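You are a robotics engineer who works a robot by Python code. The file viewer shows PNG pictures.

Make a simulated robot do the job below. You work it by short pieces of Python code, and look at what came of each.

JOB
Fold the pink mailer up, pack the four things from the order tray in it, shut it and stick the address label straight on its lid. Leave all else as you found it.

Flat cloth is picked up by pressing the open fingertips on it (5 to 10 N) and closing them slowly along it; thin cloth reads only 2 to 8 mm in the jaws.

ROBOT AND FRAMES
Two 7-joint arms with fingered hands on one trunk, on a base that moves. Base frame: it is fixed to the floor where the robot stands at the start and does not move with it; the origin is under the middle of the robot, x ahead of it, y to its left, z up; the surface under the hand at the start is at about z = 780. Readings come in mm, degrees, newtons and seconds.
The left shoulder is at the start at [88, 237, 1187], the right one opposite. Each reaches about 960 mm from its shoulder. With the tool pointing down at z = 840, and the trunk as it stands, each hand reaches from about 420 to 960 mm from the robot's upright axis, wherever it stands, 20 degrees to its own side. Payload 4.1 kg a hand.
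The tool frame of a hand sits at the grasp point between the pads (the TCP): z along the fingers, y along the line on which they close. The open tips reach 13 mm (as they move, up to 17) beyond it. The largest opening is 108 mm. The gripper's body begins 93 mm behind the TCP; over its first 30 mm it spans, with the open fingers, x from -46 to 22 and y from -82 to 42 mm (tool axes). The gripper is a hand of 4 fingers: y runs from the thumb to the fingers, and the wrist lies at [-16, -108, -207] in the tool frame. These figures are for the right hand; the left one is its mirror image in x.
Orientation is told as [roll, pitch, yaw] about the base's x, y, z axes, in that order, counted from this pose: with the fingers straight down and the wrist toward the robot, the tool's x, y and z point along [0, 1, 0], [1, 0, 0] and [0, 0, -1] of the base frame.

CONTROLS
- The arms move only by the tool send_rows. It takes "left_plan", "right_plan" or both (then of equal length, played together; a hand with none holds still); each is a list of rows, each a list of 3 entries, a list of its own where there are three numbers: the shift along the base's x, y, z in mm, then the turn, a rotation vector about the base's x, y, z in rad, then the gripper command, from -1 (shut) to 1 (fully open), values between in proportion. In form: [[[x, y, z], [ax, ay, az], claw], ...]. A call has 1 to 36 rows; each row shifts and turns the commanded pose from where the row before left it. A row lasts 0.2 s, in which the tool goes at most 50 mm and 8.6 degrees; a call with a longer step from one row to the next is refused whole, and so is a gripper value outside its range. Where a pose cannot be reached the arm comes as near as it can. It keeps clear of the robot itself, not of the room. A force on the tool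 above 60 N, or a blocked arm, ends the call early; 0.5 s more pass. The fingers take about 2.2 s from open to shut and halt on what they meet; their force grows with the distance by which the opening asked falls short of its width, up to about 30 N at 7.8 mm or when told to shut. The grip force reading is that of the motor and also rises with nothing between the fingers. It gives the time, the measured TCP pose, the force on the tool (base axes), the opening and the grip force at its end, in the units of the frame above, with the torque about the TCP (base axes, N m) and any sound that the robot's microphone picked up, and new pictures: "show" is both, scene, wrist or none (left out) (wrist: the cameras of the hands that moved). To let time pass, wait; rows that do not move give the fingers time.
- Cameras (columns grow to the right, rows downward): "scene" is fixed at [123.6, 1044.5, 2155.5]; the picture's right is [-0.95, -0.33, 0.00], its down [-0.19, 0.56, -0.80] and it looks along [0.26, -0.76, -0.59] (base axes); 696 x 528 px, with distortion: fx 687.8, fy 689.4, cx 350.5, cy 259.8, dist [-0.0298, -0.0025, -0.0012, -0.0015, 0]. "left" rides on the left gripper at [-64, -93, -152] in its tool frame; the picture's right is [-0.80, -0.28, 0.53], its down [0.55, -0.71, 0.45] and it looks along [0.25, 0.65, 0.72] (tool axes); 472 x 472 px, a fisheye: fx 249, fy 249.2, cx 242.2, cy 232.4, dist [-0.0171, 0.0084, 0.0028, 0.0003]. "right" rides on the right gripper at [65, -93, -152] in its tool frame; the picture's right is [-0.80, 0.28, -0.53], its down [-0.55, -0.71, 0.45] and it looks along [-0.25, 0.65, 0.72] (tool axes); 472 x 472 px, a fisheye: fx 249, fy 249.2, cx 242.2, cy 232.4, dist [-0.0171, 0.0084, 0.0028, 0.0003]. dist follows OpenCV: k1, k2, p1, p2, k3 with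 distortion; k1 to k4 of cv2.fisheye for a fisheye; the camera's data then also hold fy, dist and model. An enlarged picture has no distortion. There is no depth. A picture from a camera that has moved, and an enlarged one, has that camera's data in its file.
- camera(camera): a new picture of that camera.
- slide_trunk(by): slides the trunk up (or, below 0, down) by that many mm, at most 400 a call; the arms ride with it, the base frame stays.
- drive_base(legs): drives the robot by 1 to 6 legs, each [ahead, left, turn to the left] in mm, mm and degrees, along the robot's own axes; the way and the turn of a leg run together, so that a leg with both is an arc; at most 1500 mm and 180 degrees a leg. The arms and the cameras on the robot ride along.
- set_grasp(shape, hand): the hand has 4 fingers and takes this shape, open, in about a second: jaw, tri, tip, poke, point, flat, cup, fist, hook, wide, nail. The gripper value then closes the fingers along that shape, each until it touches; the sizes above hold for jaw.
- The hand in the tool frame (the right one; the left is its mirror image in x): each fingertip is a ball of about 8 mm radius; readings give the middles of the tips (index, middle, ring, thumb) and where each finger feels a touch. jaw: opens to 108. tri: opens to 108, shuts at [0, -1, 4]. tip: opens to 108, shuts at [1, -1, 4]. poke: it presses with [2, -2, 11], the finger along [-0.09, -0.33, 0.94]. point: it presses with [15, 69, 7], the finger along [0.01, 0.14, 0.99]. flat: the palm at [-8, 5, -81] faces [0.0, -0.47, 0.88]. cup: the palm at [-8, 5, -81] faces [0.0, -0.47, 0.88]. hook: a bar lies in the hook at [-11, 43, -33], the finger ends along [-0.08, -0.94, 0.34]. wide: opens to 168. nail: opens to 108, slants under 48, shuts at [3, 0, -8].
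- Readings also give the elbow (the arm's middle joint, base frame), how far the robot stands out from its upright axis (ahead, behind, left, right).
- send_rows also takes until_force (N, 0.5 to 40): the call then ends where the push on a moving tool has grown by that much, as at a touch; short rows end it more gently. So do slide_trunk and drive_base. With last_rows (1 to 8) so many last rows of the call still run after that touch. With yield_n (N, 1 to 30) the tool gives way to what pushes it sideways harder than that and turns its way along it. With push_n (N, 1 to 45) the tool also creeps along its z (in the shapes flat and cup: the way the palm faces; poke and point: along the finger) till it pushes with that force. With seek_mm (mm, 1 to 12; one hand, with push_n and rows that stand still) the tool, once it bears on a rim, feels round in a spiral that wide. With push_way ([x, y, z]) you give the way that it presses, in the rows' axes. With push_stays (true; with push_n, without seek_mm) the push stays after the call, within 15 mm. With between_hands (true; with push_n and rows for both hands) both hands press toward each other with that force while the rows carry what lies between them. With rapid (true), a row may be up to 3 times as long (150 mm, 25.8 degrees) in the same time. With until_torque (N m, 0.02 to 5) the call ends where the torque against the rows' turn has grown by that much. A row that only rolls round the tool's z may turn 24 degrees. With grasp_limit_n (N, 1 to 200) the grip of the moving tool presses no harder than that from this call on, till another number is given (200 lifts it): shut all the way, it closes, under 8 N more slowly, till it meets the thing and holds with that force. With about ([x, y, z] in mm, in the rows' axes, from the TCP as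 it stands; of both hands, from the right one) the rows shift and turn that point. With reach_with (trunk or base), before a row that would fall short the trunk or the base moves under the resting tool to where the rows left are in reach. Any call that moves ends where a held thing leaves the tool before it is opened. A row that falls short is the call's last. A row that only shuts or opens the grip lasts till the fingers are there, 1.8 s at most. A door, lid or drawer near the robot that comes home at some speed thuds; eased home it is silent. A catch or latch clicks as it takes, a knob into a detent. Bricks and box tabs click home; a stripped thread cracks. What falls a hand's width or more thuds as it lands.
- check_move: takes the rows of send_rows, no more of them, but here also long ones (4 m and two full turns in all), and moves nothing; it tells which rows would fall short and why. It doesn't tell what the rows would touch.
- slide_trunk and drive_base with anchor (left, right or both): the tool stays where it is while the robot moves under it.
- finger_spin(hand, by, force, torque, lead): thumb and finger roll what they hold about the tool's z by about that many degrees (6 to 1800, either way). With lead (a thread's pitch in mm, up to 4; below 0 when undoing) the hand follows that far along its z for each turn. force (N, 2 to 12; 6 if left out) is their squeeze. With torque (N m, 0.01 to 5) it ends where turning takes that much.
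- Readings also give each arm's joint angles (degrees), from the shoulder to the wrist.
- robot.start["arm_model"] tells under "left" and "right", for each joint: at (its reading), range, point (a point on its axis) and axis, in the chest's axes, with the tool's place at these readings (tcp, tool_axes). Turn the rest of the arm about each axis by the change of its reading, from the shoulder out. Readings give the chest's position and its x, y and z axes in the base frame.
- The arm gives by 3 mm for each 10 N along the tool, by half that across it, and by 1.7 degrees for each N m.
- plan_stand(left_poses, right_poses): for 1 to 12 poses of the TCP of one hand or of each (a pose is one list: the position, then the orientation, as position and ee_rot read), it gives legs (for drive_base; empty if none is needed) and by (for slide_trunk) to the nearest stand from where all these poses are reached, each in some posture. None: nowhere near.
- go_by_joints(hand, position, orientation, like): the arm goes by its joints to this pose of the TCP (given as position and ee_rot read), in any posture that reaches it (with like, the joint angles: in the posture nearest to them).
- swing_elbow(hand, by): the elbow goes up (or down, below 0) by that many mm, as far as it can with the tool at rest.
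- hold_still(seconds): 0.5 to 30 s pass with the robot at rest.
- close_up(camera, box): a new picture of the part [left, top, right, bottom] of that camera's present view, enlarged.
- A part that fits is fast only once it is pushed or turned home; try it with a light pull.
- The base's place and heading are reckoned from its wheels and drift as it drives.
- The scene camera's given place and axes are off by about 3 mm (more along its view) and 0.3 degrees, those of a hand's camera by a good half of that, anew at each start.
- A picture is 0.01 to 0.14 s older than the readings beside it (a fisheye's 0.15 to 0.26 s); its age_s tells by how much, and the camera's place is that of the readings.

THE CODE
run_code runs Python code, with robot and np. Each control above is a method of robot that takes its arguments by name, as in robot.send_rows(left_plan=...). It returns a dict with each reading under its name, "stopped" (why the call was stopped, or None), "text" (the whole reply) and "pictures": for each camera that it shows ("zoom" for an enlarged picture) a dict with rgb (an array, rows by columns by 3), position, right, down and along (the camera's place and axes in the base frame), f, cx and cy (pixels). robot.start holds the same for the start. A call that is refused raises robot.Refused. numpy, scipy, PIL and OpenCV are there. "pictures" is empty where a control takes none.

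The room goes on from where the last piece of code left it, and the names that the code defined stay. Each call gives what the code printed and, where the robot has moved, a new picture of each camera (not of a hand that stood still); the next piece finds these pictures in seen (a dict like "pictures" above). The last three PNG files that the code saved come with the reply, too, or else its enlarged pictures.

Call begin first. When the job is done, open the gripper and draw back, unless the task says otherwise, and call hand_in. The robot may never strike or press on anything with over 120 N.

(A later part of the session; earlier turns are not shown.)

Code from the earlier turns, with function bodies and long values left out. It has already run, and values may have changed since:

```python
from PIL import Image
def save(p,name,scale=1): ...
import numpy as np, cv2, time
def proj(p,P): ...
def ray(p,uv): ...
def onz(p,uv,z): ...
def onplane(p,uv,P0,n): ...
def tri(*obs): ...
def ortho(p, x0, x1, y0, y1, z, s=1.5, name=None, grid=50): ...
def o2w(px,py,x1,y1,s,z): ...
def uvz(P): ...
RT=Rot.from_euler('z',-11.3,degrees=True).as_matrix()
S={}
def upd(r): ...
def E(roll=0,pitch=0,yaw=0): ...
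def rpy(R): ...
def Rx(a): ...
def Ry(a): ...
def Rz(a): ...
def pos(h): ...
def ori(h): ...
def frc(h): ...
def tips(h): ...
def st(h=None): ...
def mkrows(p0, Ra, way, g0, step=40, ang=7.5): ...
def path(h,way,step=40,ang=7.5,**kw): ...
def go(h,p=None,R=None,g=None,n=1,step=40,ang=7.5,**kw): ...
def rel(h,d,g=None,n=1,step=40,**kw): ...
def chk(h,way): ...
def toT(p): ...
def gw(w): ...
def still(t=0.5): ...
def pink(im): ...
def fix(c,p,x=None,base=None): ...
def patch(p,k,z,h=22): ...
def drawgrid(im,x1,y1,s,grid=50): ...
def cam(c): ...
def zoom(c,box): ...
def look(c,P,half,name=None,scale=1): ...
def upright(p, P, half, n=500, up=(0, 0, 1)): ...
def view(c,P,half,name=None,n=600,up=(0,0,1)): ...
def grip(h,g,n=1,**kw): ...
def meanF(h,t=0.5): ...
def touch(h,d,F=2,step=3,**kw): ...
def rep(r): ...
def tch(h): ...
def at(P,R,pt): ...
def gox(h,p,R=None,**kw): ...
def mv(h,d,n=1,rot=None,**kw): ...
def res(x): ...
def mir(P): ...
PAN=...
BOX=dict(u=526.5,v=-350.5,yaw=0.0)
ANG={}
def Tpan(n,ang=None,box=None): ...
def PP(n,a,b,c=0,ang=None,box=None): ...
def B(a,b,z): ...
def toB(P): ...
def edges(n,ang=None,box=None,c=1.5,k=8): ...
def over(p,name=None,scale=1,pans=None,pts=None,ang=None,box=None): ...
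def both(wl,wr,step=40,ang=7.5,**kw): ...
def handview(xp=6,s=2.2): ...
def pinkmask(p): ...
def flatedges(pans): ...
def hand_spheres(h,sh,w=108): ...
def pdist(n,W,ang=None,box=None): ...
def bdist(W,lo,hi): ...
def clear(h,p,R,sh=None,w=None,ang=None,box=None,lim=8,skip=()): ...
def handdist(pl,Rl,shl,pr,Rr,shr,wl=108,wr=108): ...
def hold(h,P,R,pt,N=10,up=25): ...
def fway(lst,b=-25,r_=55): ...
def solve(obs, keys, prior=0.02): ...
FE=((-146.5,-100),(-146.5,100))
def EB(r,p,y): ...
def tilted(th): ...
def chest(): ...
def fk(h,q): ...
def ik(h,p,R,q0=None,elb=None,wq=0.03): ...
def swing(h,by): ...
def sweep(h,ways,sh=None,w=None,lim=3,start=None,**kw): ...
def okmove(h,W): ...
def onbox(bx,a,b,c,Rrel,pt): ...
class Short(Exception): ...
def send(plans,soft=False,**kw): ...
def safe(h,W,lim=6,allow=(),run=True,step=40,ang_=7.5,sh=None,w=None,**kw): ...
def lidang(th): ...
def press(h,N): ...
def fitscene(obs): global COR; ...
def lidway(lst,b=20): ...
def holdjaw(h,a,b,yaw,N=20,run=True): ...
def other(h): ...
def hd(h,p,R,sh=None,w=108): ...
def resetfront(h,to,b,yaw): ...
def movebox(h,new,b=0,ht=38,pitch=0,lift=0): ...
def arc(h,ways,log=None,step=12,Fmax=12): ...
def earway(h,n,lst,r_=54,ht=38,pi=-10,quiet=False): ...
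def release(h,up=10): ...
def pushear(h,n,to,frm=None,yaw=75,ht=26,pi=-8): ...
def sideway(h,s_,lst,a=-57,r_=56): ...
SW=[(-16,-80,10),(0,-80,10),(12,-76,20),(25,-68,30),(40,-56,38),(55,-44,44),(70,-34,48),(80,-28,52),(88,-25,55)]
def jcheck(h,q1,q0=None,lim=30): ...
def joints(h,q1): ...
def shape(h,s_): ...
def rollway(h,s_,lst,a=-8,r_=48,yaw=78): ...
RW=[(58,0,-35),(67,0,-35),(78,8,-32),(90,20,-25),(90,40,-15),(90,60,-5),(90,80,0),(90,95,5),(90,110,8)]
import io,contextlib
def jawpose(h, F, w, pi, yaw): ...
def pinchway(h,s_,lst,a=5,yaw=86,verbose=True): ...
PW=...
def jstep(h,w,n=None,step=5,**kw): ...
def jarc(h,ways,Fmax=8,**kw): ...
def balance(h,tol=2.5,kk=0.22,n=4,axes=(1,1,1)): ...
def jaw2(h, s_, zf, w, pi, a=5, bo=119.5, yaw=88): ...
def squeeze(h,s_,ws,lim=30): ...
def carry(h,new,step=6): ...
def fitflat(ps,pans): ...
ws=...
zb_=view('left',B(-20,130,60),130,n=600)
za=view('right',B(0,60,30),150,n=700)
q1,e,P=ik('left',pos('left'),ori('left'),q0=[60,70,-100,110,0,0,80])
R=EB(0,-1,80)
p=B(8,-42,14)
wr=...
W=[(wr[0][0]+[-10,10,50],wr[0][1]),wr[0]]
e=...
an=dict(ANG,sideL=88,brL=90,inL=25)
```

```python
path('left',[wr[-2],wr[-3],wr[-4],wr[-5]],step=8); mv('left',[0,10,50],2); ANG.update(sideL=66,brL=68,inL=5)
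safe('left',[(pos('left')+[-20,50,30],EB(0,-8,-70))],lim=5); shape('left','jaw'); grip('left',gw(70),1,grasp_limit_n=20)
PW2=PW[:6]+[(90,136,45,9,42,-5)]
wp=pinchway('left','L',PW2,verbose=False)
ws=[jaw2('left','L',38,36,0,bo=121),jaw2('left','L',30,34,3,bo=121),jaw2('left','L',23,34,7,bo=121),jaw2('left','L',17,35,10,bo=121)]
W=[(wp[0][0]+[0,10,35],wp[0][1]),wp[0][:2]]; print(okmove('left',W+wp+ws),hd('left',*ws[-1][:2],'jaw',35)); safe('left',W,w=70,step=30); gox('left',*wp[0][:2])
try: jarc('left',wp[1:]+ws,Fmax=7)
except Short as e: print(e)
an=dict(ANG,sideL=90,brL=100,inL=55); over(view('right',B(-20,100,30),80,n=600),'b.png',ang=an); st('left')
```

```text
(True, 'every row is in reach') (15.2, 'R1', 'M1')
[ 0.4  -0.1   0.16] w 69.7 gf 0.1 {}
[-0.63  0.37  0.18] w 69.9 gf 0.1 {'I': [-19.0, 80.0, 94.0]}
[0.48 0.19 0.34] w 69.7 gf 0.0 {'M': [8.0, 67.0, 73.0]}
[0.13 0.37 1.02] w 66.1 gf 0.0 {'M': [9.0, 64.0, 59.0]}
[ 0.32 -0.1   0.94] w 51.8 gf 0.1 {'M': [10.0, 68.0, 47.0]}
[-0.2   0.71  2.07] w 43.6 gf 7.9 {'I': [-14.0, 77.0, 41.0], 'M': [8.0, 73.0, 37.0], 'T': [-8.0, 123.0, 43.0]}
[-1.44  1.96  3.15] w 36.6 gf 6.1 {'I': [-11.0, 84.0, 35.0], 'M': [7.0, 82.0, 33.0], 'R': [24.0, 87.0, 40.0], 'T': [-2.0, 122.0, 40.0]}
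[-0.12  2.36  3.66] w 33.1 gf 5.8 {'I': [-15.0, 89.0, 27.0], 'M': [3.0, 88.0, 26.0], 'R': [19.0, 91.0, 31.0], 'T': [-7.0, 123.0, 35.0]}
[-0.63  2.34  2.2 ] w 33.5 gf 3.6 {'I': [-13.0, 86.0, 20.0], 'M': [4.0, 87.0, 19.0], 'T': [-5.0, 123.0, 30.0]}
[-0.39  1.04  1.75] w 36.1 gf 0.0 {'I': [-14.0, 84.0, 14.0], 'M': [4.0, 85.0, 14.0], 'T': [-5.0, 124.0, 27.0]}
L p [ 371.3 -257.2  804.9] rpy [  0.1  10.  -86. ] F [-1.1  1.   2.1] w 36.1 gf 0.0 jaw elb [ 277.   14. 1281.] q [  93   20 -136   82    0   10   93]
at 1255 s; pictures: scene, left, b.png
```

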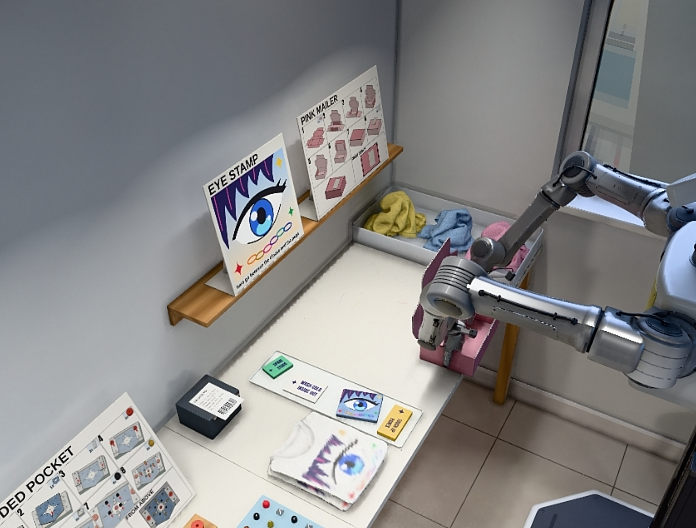

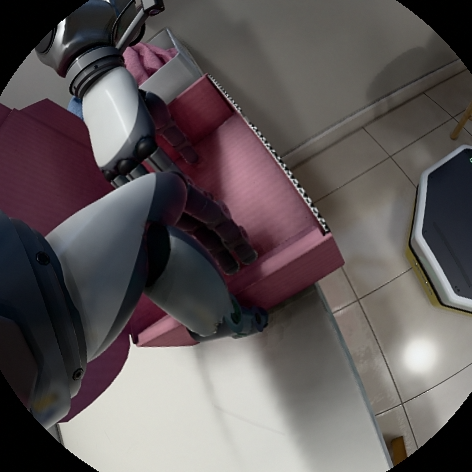

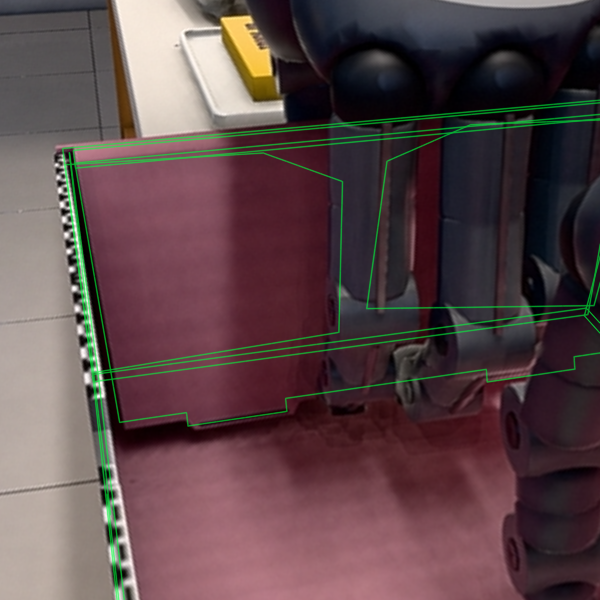

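```python
squeeze('left','L',[30,25,20,15,10,5],lim=25)
an=dict(ANG,sideL=90,brL=90,inL=90); over(view('right',B(-20,100,30),80,n=600),'b.png',ang=an)
```

```text
30 [-0.35  2.07  1.95] w 30.7 gf 0.9 {'I': [-12.0, 90.0, 14.0], 'M': [6.0, 90.0, 13.0], 'R': [24.0, 93.0, 18.0], 'T': [-3.0, 123.0, 26.0]}
25 [1.06 3.78 1.2 ] w 25.9 gf 5.8 {'I': [-12.0, 95.0, 15.0], 'M': [6.0, 96.0, 15.0], 'R': [23.0, 96.0, 18.0], 'T': [-5.0, 122.0, 24.0]}
20 [1.4  3.27 0.21] w 23.3 gf 12.1 {'I': [-15.0, 102.0, 18.0], 'M': [4.0, 103.0, 17.0], 'R': [22.0, 103.0, 20.0], 'T': [-7.0, 123.0, 26.0]}
15 [ 1.52 -0.05  0.87] w 18.1 gf 11.8 {'I': [-13.0, 105.0, 20.0], 'M': [6.0, 105.0, 19.0], 'R': [21.0, 106.0, 22.0], 'T': [-6.0, 123.0, 28.0]}
extra {'heard': 'click, click'}
extra {'heard': 'click, click'}
10 [1.09 1.51 0.67] w 12.2 gf 8.4 {'I': [-14.0, 111.0, 20.0], 'M': [5.0, 112.0, 19.0], 'T': [-7.0, 121.0, 25.0]}
5 [ 1.36 -3.15  0.31] w 8.1 gf 11.2 {'I': [-13.0, 112.0, 18.0], 'M': [3.0, 112.0, 19.0], 'R': [21.0, 113.0, 23.0], 'T': [-7.0, 121.0, 24.0]}
at 1268 s; pictures: scene, left, b.png
```

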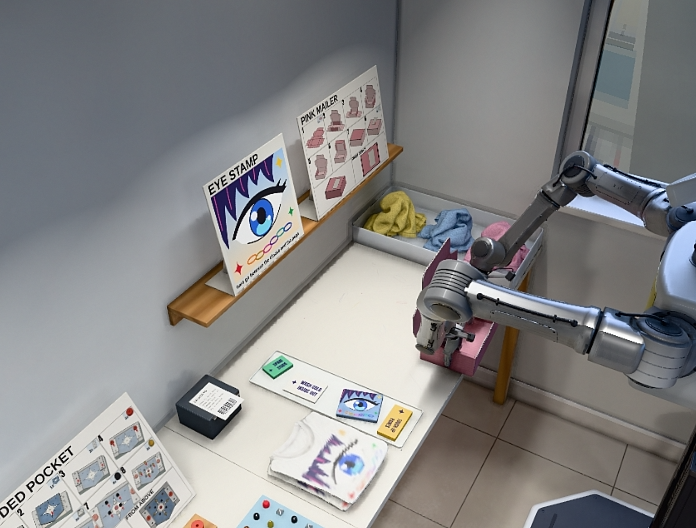

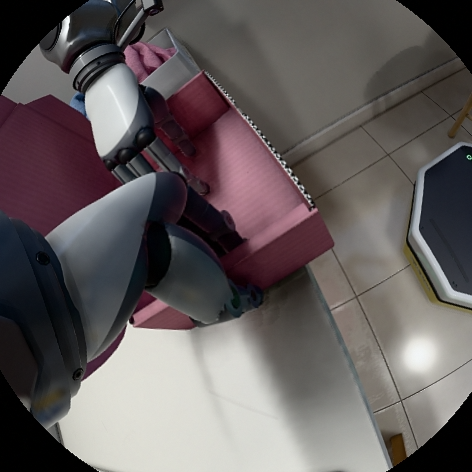

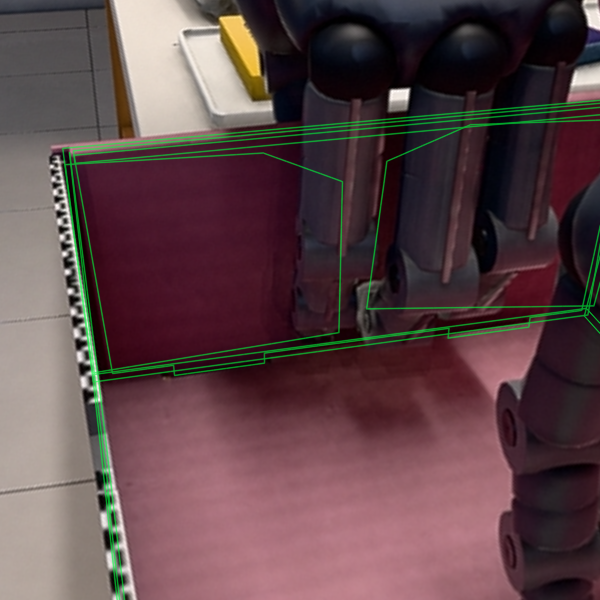

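```python
ANG.update(sideL=90,brL=90,inL=90,feL=90,beL=90,front=89,back=87,lid=1)
release('right',12); mv('right',[0,0,100],4); safe('right',[([330,-500,960],E(0,0,35))],lim=8)
grip('left',-1,2,grasp_limit_n=14)
nb=dict(u=460,v=-275,yaw=0); D=Tpan('base',box=dict(BOX,**nb))@np.linalg.inv(Tpan('base')); print(okmove('left',[(D[:3,:3]@pos('left')+D[:3,3],D[:3,:3]@ori('left'))]))
carry('left',nb,step=10); grip('left',gw(45),2); mv('left',[0,0,90],3); safe('left',[([370,-60,960],E(0,0,-45))],lim=8); safe('right',[([380,-450,960],E(0,0,35))],lim=8); still()
pL,pR=cam('left'),cam('right'); zL=view('left',B(0,0,60),200,n=800); zR=view('right',B(0,0,60),200,n=800); over(zL,'a.png'); over(zR,'b.png'); st()
```

```text
(True, 'every row is in reach')
[-0.27  0.17  0.21]
L p [367.5 -61.4 963.3] rpy [  0.1  -0.  -45. ] F [-0.  -0.3  0.3] w 46.0 gf 0.1 jaw elb [ 183.  242. 1404.] q [ 103   61 -138  119   -2  -15  108]
R p [ 379.3 -449.3  961.7] rpy [-0.1  0.  35.1] F [ 0.1 -0.2 -0.1] w 54.0 gf 0.1 jaw elb [ 144. -718. 1408.] q [ 103   69 -142  118   -4  -15  111]
at 1285 s; pictures: scene, right, left, a.png, b.png
```

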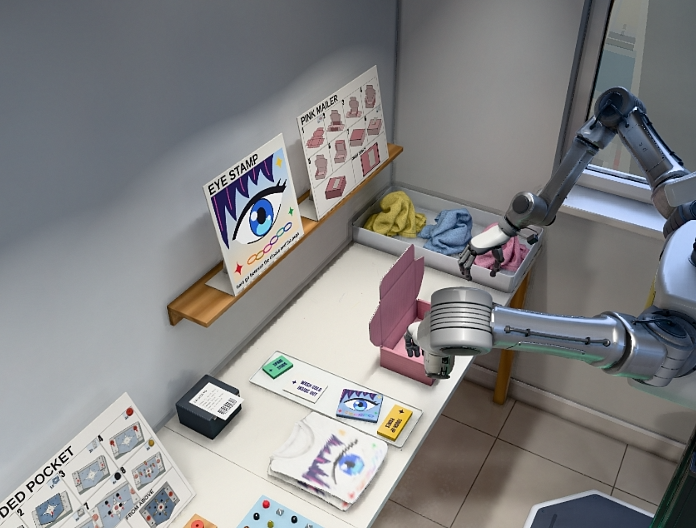

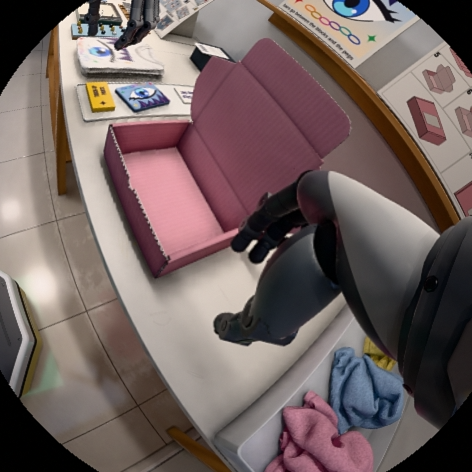

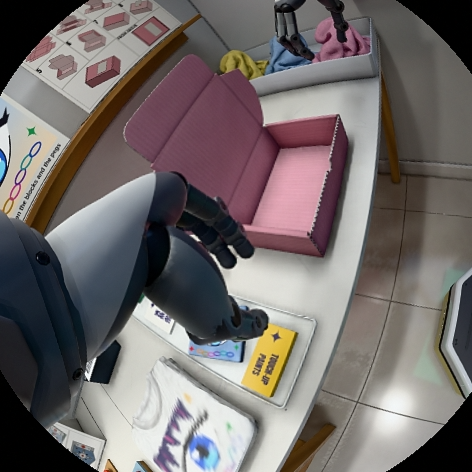

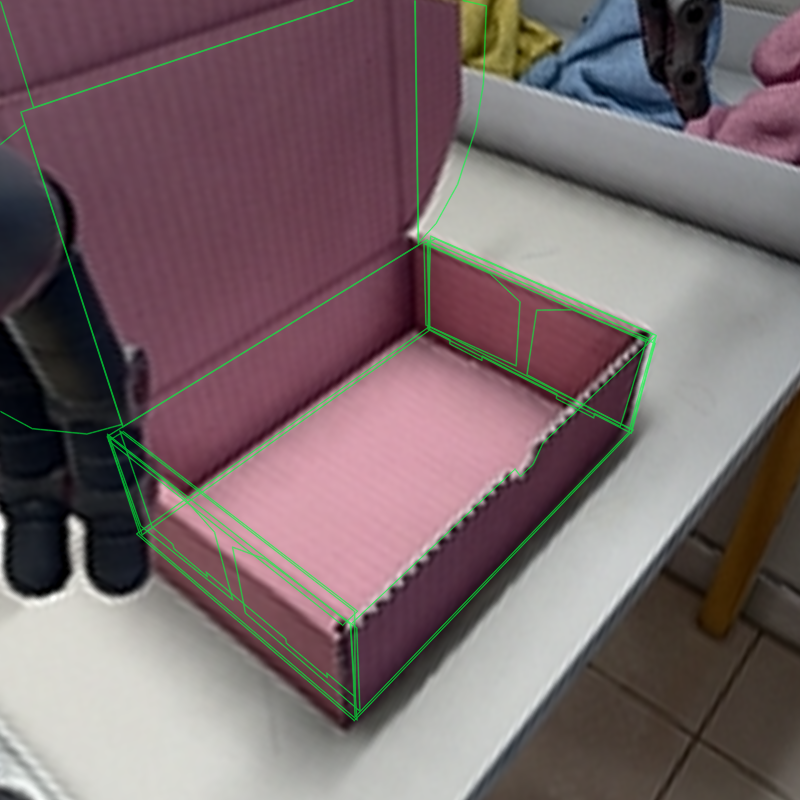

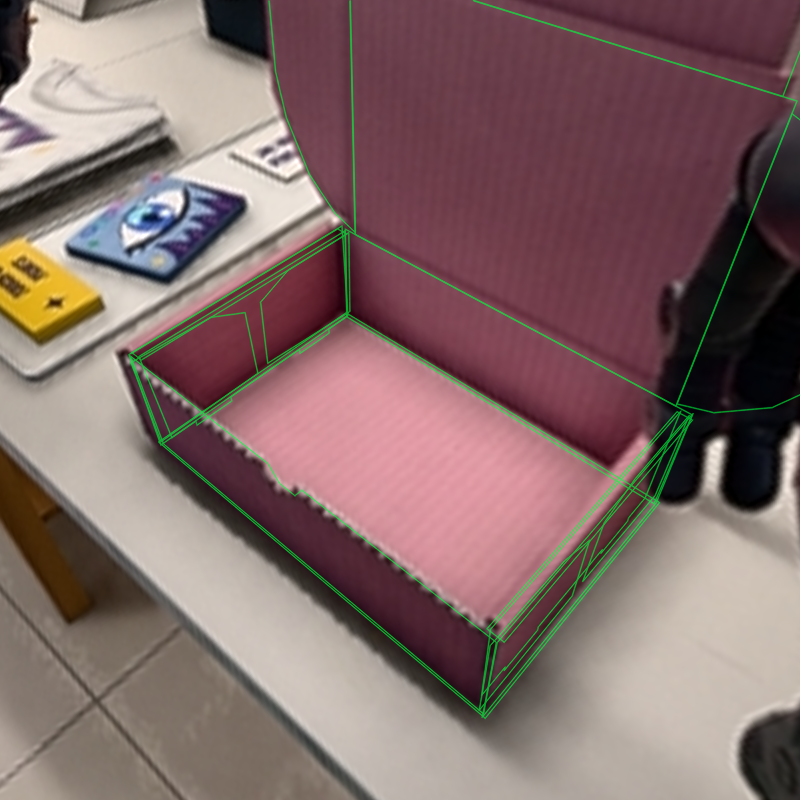

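```python
solve([(zL,'base',(-76.5,117.5),(345,730),-1.5),(zL,'base',(-76.5,-117.5),(633,431),-1.5),(zL,'sideL',(-76.5,188.5),(336,632),-1.5),(zL,'sideR',(-76.5,-188.5),(654,334),-1.5),
       (zR,'base',(-76.5,117.5),(159,445),-1.5),(zR,'base',(-76.5,-117.5),(484,716),-1.5),(zR,'sideL',(-76.5,188.5),(118,354),-1.5),(zR,'sideR',(-76.5,-188.5),(502,637),-1.5),
       (zL,'back',((144.5,-100),(144.5,100)),(280,305)),(zR,'back',((144.5,-100),(144.5,100)),(520,310)),(zL,'lid',(293.5,107),(0,105)),(zR,'lid',(293.5,-107),(785,75)),(zL,'front',FE,(420,562),0),(zR,'front',FE,(400,566),0)],['u','v','yaw','back','lid','front'])
safe('left',[([380,100,960],E(0,0,-20))]); safe('right',[([300,-480,980],E(0,0,35))])
r=rep(robot.drive_base(legs=[[110,60,0]])); print(RT.T@np.r_[r['robot x, y, heading'][:2],0],r['robot x, y, heading'][2]); still(); st()
safe('left',[([520,160,930],E(0,0,-25))]); still(); p1=cam('left'); safe('left',[([660,160,900],E(0,0,-25))]); still(); p2=cam('left')
Image.fromarray(np.hstack([ortho(p1,330,900,-110,130,790,1.8),ortho(p2,330,900,-110,130,790,1.8)])).save('a.png')
```

```text
{'u': 460.8, 'v': -271.6, 'yaw': 0.6, 'back': 77.5, 'lid': 11.1, 'front': 89.2} res 4.7
[ -83.59 -155.29    0.  ] -10.9
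L p [492.7 160.2 960.4] rpy [ -0.3  -0.1 -20.1] F [-0.  -0.3  0.2] w 46.0 gf 0.1 jaw elb [ 201.  394. 1383.] q [  93   79 -133  120   12  -22   96]
R p [ 410.2 -419.1  979.7] rpy [-0.1  0.  35.2] F [-0.5  0.2  0.1] w 54.0 gf 0.1 jaw elb [ 183. -711. 1407.] q [ 100   83 -141  133    2  -22   93]
at 1295 s; pictures: scene, right, left, a.png
```

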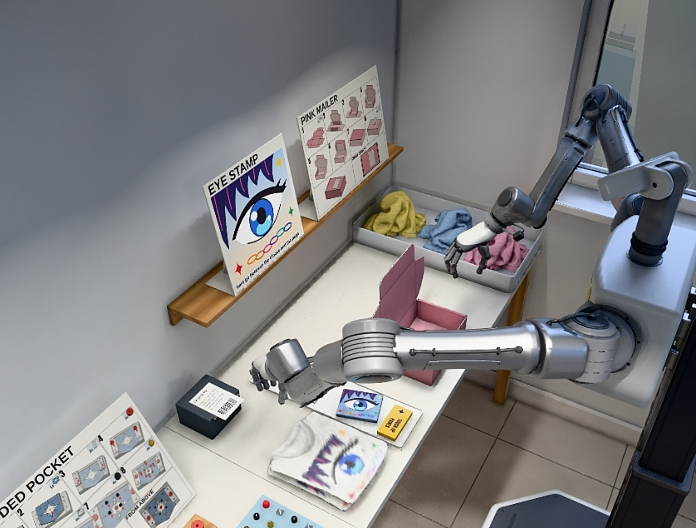

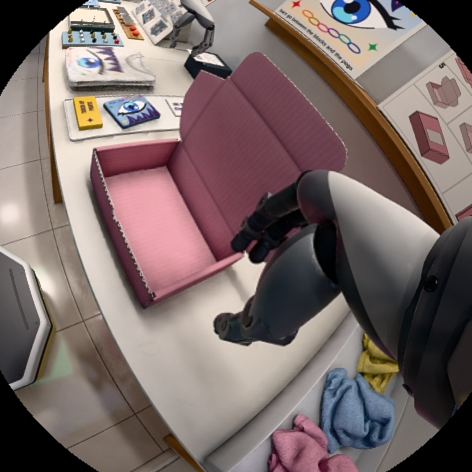

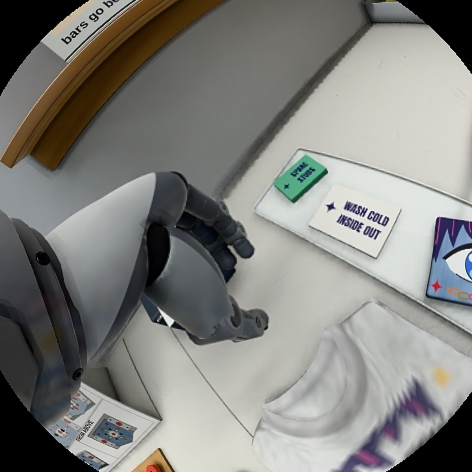

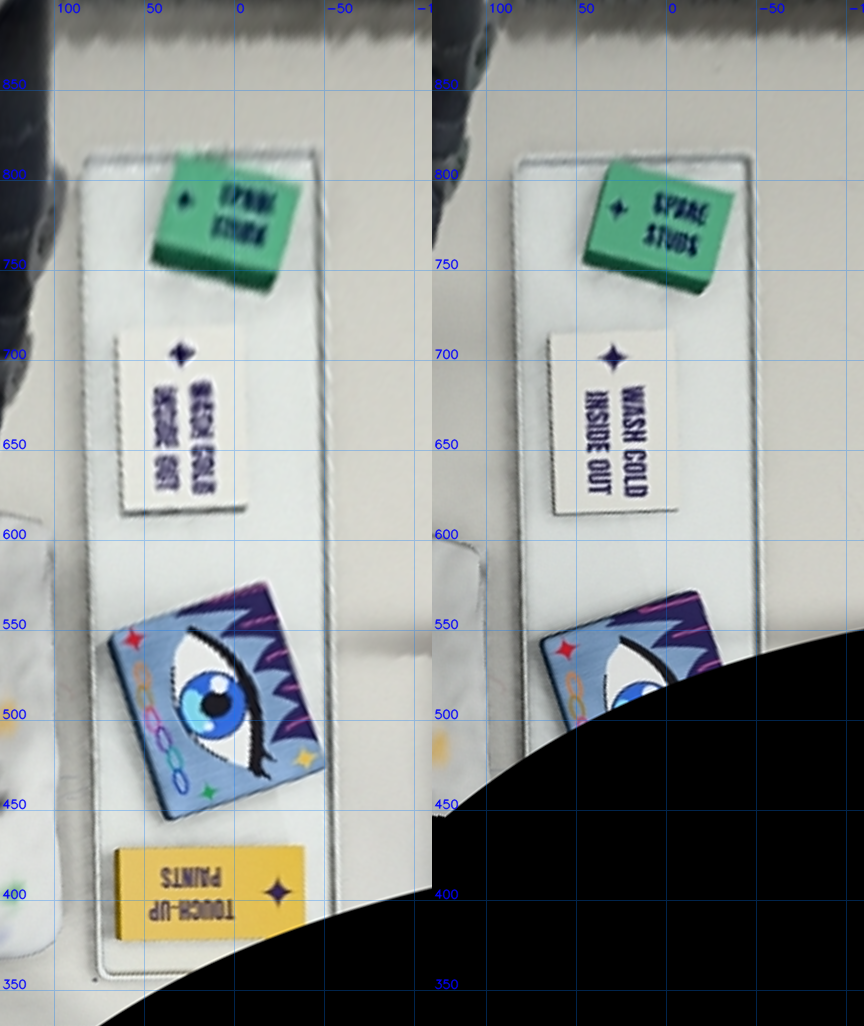

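```python
shape('left','point')
safe('left',[([690,150,850],E(0,-12,-50))],lim=15); still(); st('left')
v1=view('left',[715,15,787],95,n=760); save(v1,'a.png'); print(v1['position'])
safe('left',[([600,30,880],E(0,-12,25))],lim=15); still()
v2=view('left',[715,15,787],95,n=760); save(v2,'b.png'); print(v2['position'])
```

```text
L p [691.8 153.  847.6] rpy [  0.2 -12.  -49.8] F [0.3 0.4 0.2] w 0.1 gf 0.1 point elb [ 314.  288. 1206.] q [  69   48 -117   52   25   32   66]
[560.55 209.67 979.4 ]
[ 512.37  -79.92 1013.1 ]
at 1303 s; pictures: scene, left, a.png, b.png
```

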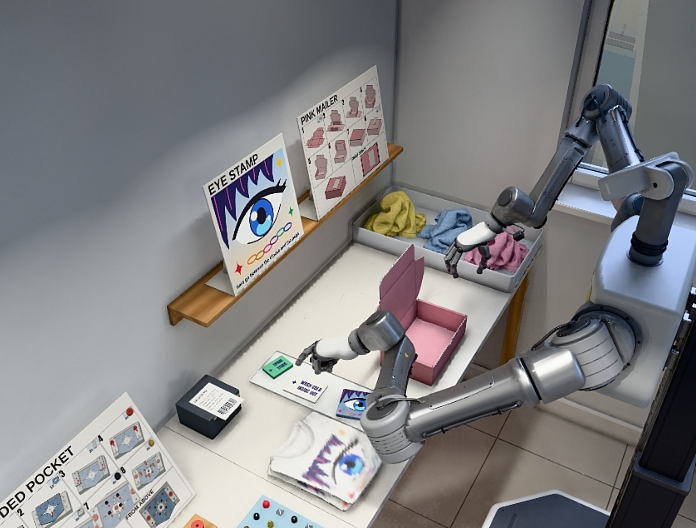

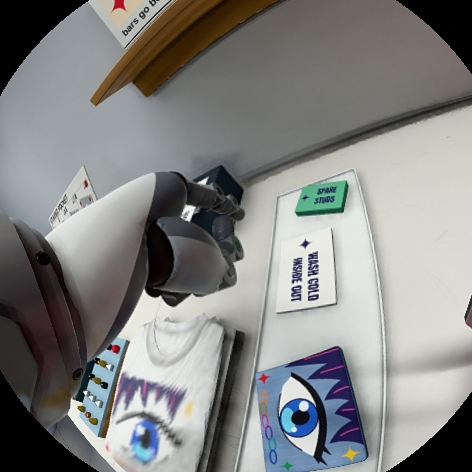

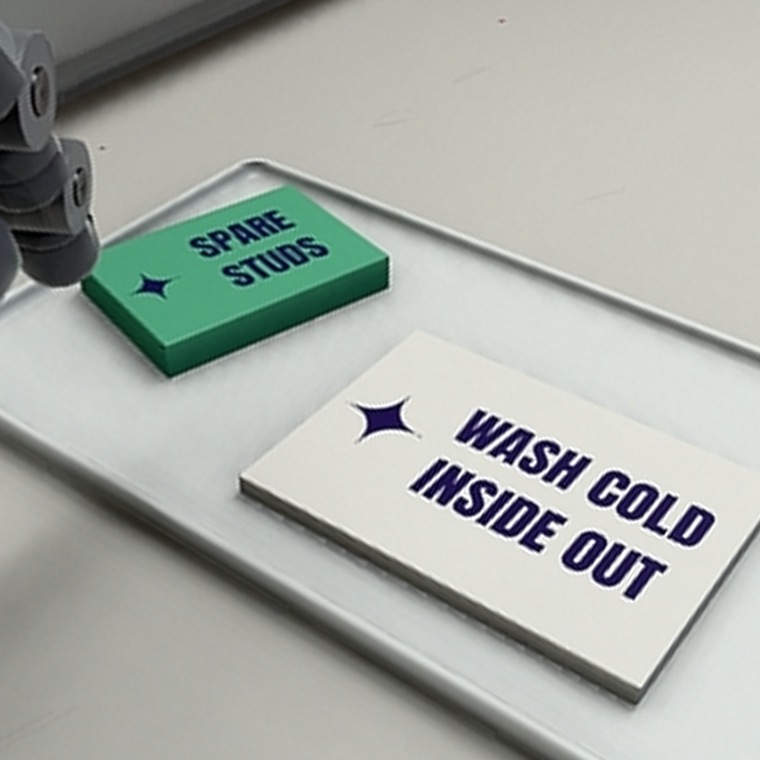

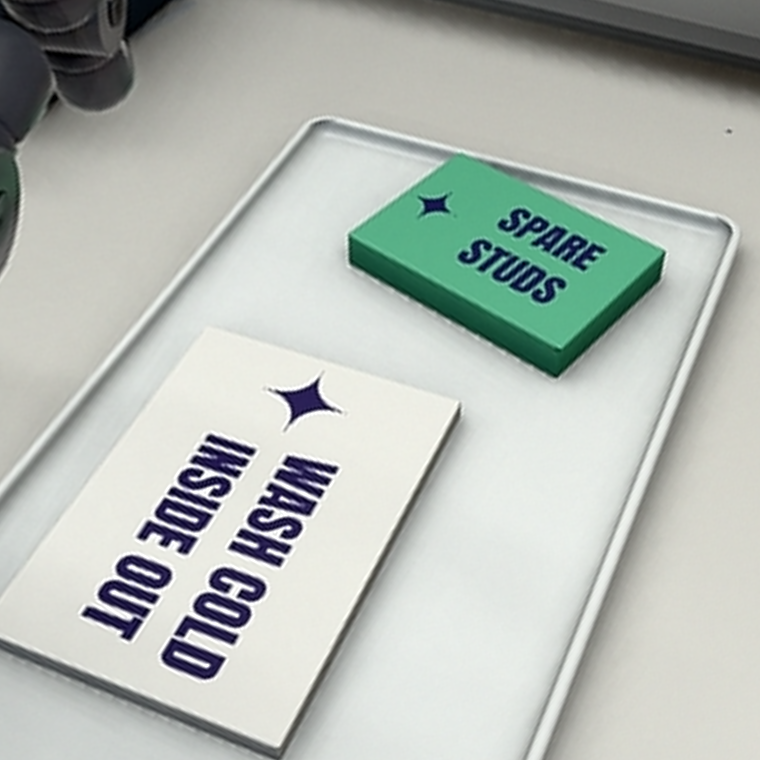

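```python
import inspect
for nm,(p1,p2) in dict(g_nl=((165,346),(349,235)),g_nl_b=((169,376),(350,265)),g_nr=((388,256),(559,347)),g_nr_b=((388,287),(556,376)),g_fr=((290,185),(664,252)),g_fl=((82,277),(460,153)),c_fl=((241,477),(207,327)),c_fr=((418,331),(460,402))).items():
    try: print(nm, tri((v1,p1),(v2,p2)))
    except Exception as e: print(nm,e)
```

```text
g_nl (array([759.06,  44.59, 792.88]), array([1.49, 1.49]))
g_nl_b (array([759.04,  44.29, 782.78]), array([1.95, 1.95]))
g_nr (array([741.19, -22.86, 793.08]), array([1.52, 1.52]))
g_nr_b (array([741.32, -23.1 , 782.71]), array([1.49, 1.49]))
g_fr (array([789.1 , -36.1 , 792.83]), array([1.64, 1.64]))
g_fl (array([807.1 ,  32.12, 790.2 ]), array([1.06, 1.06]))
c_fl (array([714.85,  64.21, 787.71]), array([1.5, 1.5]))
c_fr (array([717.91,  -5.95, 787.55]), array([1.45, 1.45]))
at 1303 s; pictures: none, as the robot has not moved
```

```python
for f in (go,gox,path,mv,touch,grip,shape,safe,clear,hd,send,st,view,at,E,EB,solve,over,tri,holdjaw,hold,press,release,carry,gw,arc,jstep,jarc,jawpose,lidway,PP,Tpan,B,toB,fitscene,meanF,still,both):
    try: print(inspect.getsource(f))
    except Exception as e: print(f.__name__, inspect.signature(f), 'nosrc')
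print(PAN.keys()); print(ANG, BOX)
sc=cam('scene'); save(sc,'sc')
```

```text
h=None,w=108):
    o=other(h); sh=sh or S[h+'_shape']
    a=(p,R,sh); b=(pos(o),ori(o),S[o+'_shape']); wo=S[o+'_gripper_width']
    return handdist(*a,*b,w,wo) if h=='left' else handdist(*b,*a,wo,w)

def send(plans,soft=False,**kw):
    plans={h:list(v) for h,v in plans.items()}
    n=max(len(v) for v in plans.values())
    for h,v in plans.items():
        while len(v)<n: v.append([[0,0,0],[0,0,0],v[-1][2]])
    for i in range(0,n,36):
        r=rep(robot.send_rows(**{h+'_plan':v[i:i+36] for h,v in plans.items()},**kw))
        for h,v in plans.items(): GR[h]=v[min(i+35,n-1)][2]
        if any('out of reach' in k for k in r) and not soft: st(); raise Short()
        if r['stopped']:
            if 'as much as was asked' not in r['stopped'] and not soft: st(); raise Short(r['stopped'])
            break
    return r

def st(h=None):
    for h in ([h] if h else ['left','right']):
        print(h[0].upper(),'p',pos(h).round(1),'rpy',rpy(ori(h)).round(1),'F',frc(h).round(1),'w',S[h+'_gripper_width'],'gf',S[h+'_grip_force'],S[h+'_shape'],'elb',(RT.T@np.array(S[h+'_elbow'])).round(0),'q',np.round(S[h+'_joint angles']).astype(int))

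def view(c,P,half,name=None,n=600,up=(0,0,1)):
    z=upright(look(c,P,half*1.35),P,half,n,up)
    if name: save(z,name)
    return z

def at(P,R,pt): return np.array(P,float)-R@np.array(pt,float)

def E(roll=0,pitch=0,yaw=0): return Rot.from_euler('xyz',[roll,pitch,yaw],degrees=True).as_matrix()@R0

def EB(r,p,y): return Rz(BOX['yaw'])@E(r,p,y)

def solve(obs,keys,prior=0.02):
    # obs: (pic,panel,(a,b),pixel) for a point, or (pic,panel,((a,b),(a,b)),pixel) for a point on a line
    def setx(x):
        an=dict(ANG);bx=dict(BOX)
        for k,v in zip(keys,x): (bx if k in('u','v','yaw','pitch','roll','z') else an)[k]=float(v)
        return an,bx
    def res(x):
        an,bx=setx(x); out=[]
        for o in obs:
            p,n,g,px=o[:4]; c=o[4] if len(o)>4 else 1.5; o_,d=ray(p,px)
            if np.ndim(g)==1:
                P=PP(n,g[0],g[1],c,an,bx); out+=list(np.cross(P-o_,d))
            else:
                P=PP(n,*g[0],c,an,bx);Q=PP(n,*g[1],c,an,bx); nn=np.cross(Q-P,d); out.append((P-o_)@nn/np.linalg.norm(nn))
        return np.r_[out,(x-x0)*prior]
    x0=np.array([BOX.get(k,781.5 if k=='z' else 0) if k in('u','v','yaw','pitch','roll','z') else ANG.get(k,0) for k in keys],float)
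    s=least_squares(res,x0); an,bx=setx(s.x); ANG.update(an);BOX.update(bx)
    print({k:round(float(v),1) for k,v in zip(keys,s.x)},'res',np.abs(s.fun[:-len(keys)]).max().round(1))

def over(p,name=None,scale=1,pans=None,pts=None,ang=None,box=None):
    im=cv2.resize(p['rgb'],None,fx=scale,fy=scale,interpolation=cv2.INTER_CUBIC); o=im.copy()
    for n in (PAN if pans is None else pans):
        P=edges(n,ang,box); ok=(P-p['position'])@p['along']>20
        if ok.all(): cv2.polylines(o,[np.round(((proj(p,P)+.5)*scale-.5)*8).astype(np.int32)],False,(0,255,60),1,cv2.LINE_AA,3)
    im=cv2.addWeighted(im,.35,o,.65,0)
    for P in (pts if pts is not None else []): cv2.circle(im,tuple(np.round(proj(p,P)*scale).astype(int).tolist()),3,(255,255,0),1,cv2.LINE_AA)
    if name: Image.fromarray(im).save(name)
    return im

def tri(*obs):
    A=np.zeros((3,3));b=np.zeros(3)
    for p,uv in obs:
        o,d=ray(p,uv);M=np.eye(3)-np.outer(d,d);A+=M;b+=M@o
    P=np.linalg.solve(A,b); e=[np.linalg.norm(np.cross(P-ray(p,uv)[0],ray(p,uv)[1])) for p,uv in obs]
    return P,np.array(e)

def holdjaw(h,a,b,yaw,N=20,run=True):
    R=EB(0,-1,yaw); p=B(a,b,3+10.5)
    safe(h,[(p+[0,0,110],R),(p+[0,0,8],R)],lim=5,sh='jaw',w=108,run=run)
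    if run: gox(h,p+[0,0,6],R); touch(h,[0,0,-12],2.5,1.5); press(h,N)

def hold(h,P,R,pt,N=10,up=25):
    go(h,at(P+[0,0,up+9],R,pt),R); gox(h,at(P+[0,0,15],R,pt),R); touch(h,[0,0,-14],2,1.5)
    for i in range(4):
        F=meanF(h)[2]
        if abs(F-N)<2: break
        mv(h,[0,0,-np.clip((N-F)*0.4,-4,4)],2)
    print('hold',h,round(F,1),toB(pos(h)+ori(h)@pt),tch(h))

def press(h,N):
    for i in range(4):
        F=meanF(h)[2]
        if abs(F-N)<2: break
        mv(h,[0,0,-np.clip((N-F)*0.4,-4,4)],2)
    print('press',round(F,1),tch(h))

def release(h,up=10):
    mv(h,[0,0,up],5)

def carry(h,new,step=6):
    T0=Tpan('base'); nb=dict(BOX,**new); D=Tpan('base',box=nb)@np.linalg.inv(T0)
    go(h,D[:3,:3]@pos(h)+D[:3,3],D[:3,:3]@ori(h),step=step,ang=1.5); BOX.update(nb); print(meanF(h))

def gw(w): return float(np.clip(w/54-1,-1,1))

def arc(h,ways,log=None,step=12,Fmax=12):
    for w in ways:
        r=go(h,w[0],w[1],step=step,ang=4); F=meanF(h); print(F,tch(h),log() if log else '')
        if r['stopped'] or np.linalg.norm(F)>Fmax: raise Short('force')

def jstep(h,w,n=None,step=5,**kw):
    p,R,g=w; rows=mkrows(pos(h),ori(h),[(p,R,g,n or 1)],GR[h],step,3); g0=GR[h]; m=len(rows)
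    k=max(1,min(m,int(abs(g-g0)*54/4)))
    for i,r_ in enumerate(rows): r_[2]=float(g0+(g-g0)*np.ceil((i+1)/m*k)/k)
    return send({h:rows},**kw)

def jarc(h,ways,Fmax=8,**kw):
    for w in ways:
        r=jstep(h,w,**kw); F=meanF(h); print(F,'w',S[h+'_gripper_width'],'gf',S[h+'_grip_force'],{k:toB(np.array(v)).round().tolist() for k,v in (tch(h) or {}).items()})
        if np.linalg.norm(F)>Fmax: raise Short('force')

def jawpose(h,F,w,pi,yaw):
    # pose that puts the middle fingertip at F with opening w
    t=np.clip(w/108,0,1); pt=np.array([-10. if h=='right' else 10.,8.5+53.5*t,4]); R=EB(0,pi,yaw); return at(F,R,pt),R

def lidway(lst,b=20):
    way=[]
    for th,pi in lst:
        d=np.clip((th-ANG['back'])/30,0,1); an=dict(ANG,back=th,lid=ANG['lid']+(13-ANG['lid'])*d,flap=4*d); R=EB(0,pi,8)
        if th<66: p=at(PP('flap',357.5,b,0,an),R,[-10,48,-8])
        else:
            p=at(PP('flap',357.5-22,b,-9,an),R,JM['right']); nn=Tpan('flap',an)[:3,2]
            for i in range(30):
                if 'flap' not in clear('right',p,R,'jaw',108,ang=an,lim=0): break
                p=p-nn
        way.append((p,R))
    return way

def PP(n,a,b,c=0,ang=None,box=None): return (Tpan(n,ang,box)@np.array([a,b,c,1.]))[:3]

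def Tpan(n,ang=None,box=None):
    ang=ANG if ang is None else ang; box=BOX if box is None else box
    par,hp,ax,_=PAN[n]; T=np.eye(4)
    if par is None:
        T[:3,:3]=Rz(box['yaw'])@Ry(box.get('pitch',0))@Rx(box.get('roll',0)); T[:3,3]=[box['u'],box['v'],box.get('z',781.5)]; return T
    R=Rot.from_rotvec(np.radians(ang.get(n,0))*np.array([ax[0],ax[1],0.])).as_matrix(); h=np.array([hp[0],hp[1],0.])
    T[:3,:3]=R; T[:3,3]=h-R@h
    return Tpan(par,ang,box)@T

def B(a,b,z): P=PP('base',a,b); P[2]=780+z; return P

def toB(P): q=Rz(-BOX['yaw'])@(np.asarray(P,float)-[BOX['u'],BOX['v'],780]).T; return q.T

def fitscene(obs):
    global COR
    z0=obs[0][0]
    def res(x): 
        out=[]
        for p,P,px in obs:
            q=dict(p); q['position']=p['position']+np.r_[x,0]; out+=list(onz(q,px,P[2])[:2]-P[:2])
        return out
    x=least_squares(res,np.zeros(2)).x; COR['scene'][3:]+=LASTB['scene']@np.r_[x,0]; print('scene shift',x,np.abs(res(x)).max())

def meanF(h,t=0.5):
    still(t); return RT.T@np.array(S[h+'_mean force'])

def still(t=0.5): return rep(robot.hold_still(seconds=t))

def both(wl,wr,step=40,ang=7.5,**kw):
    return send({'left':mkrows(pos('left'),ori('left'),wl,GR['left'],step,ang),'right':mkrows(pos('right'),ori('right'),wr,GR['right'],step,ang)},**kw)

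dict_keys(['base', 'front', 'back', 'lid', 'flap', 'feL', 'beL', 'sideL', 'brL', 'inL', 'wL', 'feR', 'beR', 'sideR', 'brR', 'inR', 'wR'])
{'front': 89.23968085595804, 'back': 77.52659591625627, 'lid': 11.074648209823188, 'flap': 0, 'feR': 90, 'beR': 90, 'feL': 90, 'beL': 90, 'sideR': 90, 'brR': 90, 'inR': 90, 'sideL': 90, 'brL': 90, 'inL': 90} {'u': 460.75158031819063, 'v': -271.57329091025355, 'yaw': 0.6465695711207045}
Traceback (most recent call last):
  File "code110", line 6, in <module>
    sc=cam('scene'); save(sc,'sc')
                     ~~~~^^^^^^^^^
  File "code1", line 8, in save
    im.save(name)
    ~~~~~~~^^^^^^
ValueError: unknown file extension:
at 1303 s; pictures: none, as the robot has not moved
```

```python
print(PAN)
save(sc,'sc.png')
print(robot.start.keys())
```

```text
{'base': (None, None, None, [(-76.5, -117.5), (-76.5, 117.5), (76.5, 117.5), (76.5, -117.5)]), 'front': ('base', (-76.5, 0), (0, 1), [(-76.5, -115.5), (-76.5, 115.5), (-146.5, 115.5), (-146.5, 11), (-137, 5), (-137, -5), (-146.5, -11), (-146.5, -115.5)]), 'back': ('base', (76.5, 0), (0, -1), [(76.5, -115.5), (76.5, 115.5), (144.5, 115.5), (144.5, -115.5)]), 'lid': ('back', (144.5, 0), (0, -1), [(144.5, -107), (144.5, 107), (293.5, 107), (293.5, -107)]), 'flap': ('lid', (293.5, 0), (0, -1), [(293.5, -102), (293.5, 102), (343, 102), (353, 96), (357.5, 86), (357.5, -86), (353, -96), (343, -102)]), 'feL': ('front', (0, 115.5), (1, 0), [(-81, 115.5), (-81, 188), (-130, 188), (-141, 166), (-144, 115.5)]), 'beL': ('back', (0, 115.5), (1, 0), [(81, 115.5), (81, 188), (128, 188), (139, 166), (142, 115.5)]), 'sideL': ('base', (0, 117.5), (1, 0), [(-76.5, 117.5), (-76.5, 188.5), (76.5, 188.5), (76.5, 117.5)]), 'brL': ('sideL', (0, 188.5), (1, 0), [(-74, 188.5), (-74, 196.5), (74, 196.5),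 (74, 188.5)]), 'inL': ('brL', (0, 196.5), (1, 0), [(-74, 196.5), (-71, 262), (-54, 262), (-54, 265.5), (-28, 265.5), (-28, 262), (28, 262), (28, 265.5), (54, 265.5), (54, 262), (71, 262), (74, 196.5)]), 'wL': ('lid', (0, 107), (1, 0), [(146, 107), (152, 124), (170, 145), (200, 162), (225, 168), (268, 168), (289, 107)]), 'feR': ('front', (0, -115.5), (-1, 0), [(-81, -115.5), (-81, -188), (-130, -188), (-141, -166), (-144, -115.5)]), 'beR': ('back', (0, -115.5), (-1, 0), [(81, -115.5), (81, -188), (128, -188), (139, -166), (142, -115.5)]), 'sideR': ('base', (0, -117.5), (-1, 0), [(-76.5, -117.5), (-76.5, -188.5), (76.5, -188.5), (76.5, -117.5)]), 'brR': ('sideR', (0, -188.5), (-1, 0), [(-74, -188.5), (-74, -196.5), (74, -196.5), (74, -188.5)]), 'inR': ('brR', (0, -196.5), (-1, 0), [(-74, -196.5), (-71, -262), (-54, -262), (-54, -265.5), (-28, -265.5), (-28, -262), (28, -262), (28, -265.5), (54, -265.5), (54, -262), (71, -262), (74, -196.5)]), 'wR': ('lid', (0, -107), (-1, 0), [(146, -107), (152, -124), (170, -145), (200, -162), (225, -168), (268, -168), (289, -107)])}
dict_keys(['stopped', 'text', 'time', 'left_position', 'left_ee_rot', 'left_contact_force', 'left_wrist_torque', 'left_gripper_width', 'left_grip_force', 'left_shape', 'left_fingertips', 'left_joint angles', 'left_elbow', 'right_position', 'right_ee_rot', 'right_contact_force', 'right_wrist_torque', 'right_gripper_width', 'right_grip_force', 'right_shape', 'right_fingertips', 'right_joint angles', 'right_elbow', 'trunk travel left (down, up)', 'robot x, y, heading', 'stands out', 'chest position', 'chest axes', 'pictures', 'arm_model'])
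at 1303 s; pictures: sc.png
```

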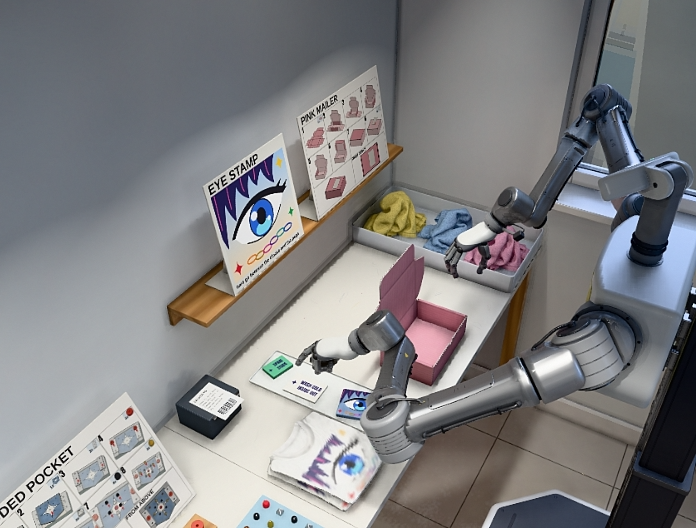

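```python
z=zoom('scene',[285,60,400,225]); save(z,'card.png',1)
z=zoom('scene',[170,365,260,445]); save(z,'disp.png',1)
z=zoom('scene',[240,330,400,440]); save(z,'tray.png',1)
```

```text
at 1303 s; pictures: card.png, disp.png, tray.png
```

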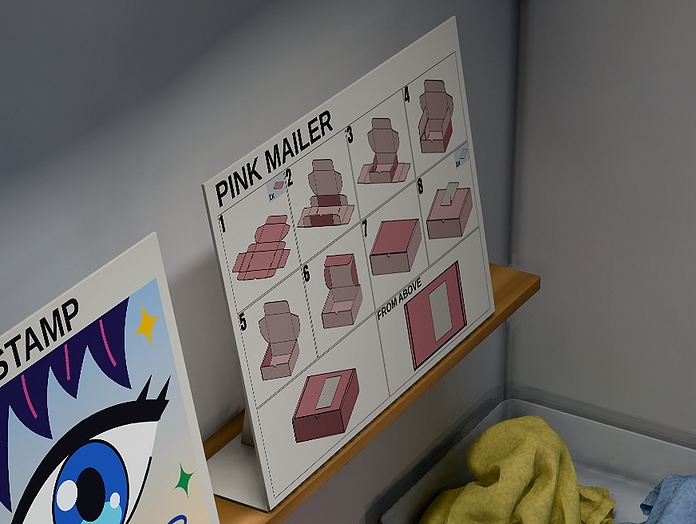

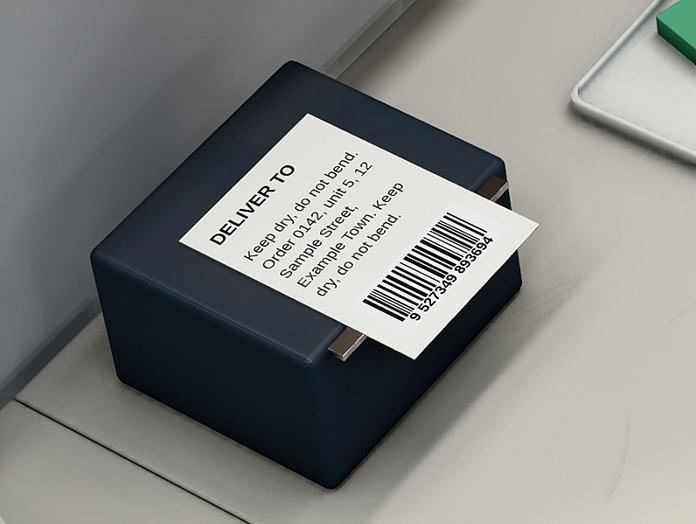

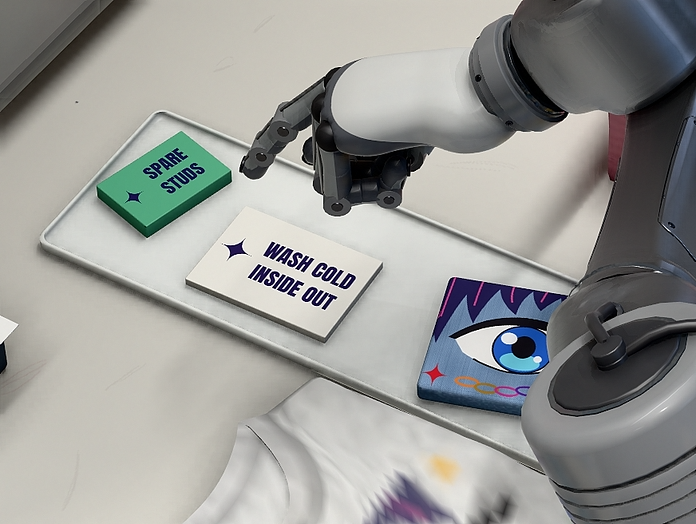

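```python
still()
pr=cam('right'); over(pr,'r.png',2)
pl=cam('left'); save(pl,'l.png',2); st()
```

```text
L p [602.1  31.9 881.6] rpy [ -0.  -11.9  24.7] F [0.1 0.2 0.1] w 0.1 gf 0.0 point elb [ 284.  269. 1110.] q [ 51  42 -76 101  11 -85 104]
R p [ 409.  -420.4  980.3] rpy [-0.1  0.  35.2] F [ 0.6  1.5 -0.2] w 54.0 gf 0.1 jaw elb [ 180. -713. 1407.] q [ 100   83 -141  133    2  -22   93]
at 1303 s; pictures: scene, r.png, l.png
```

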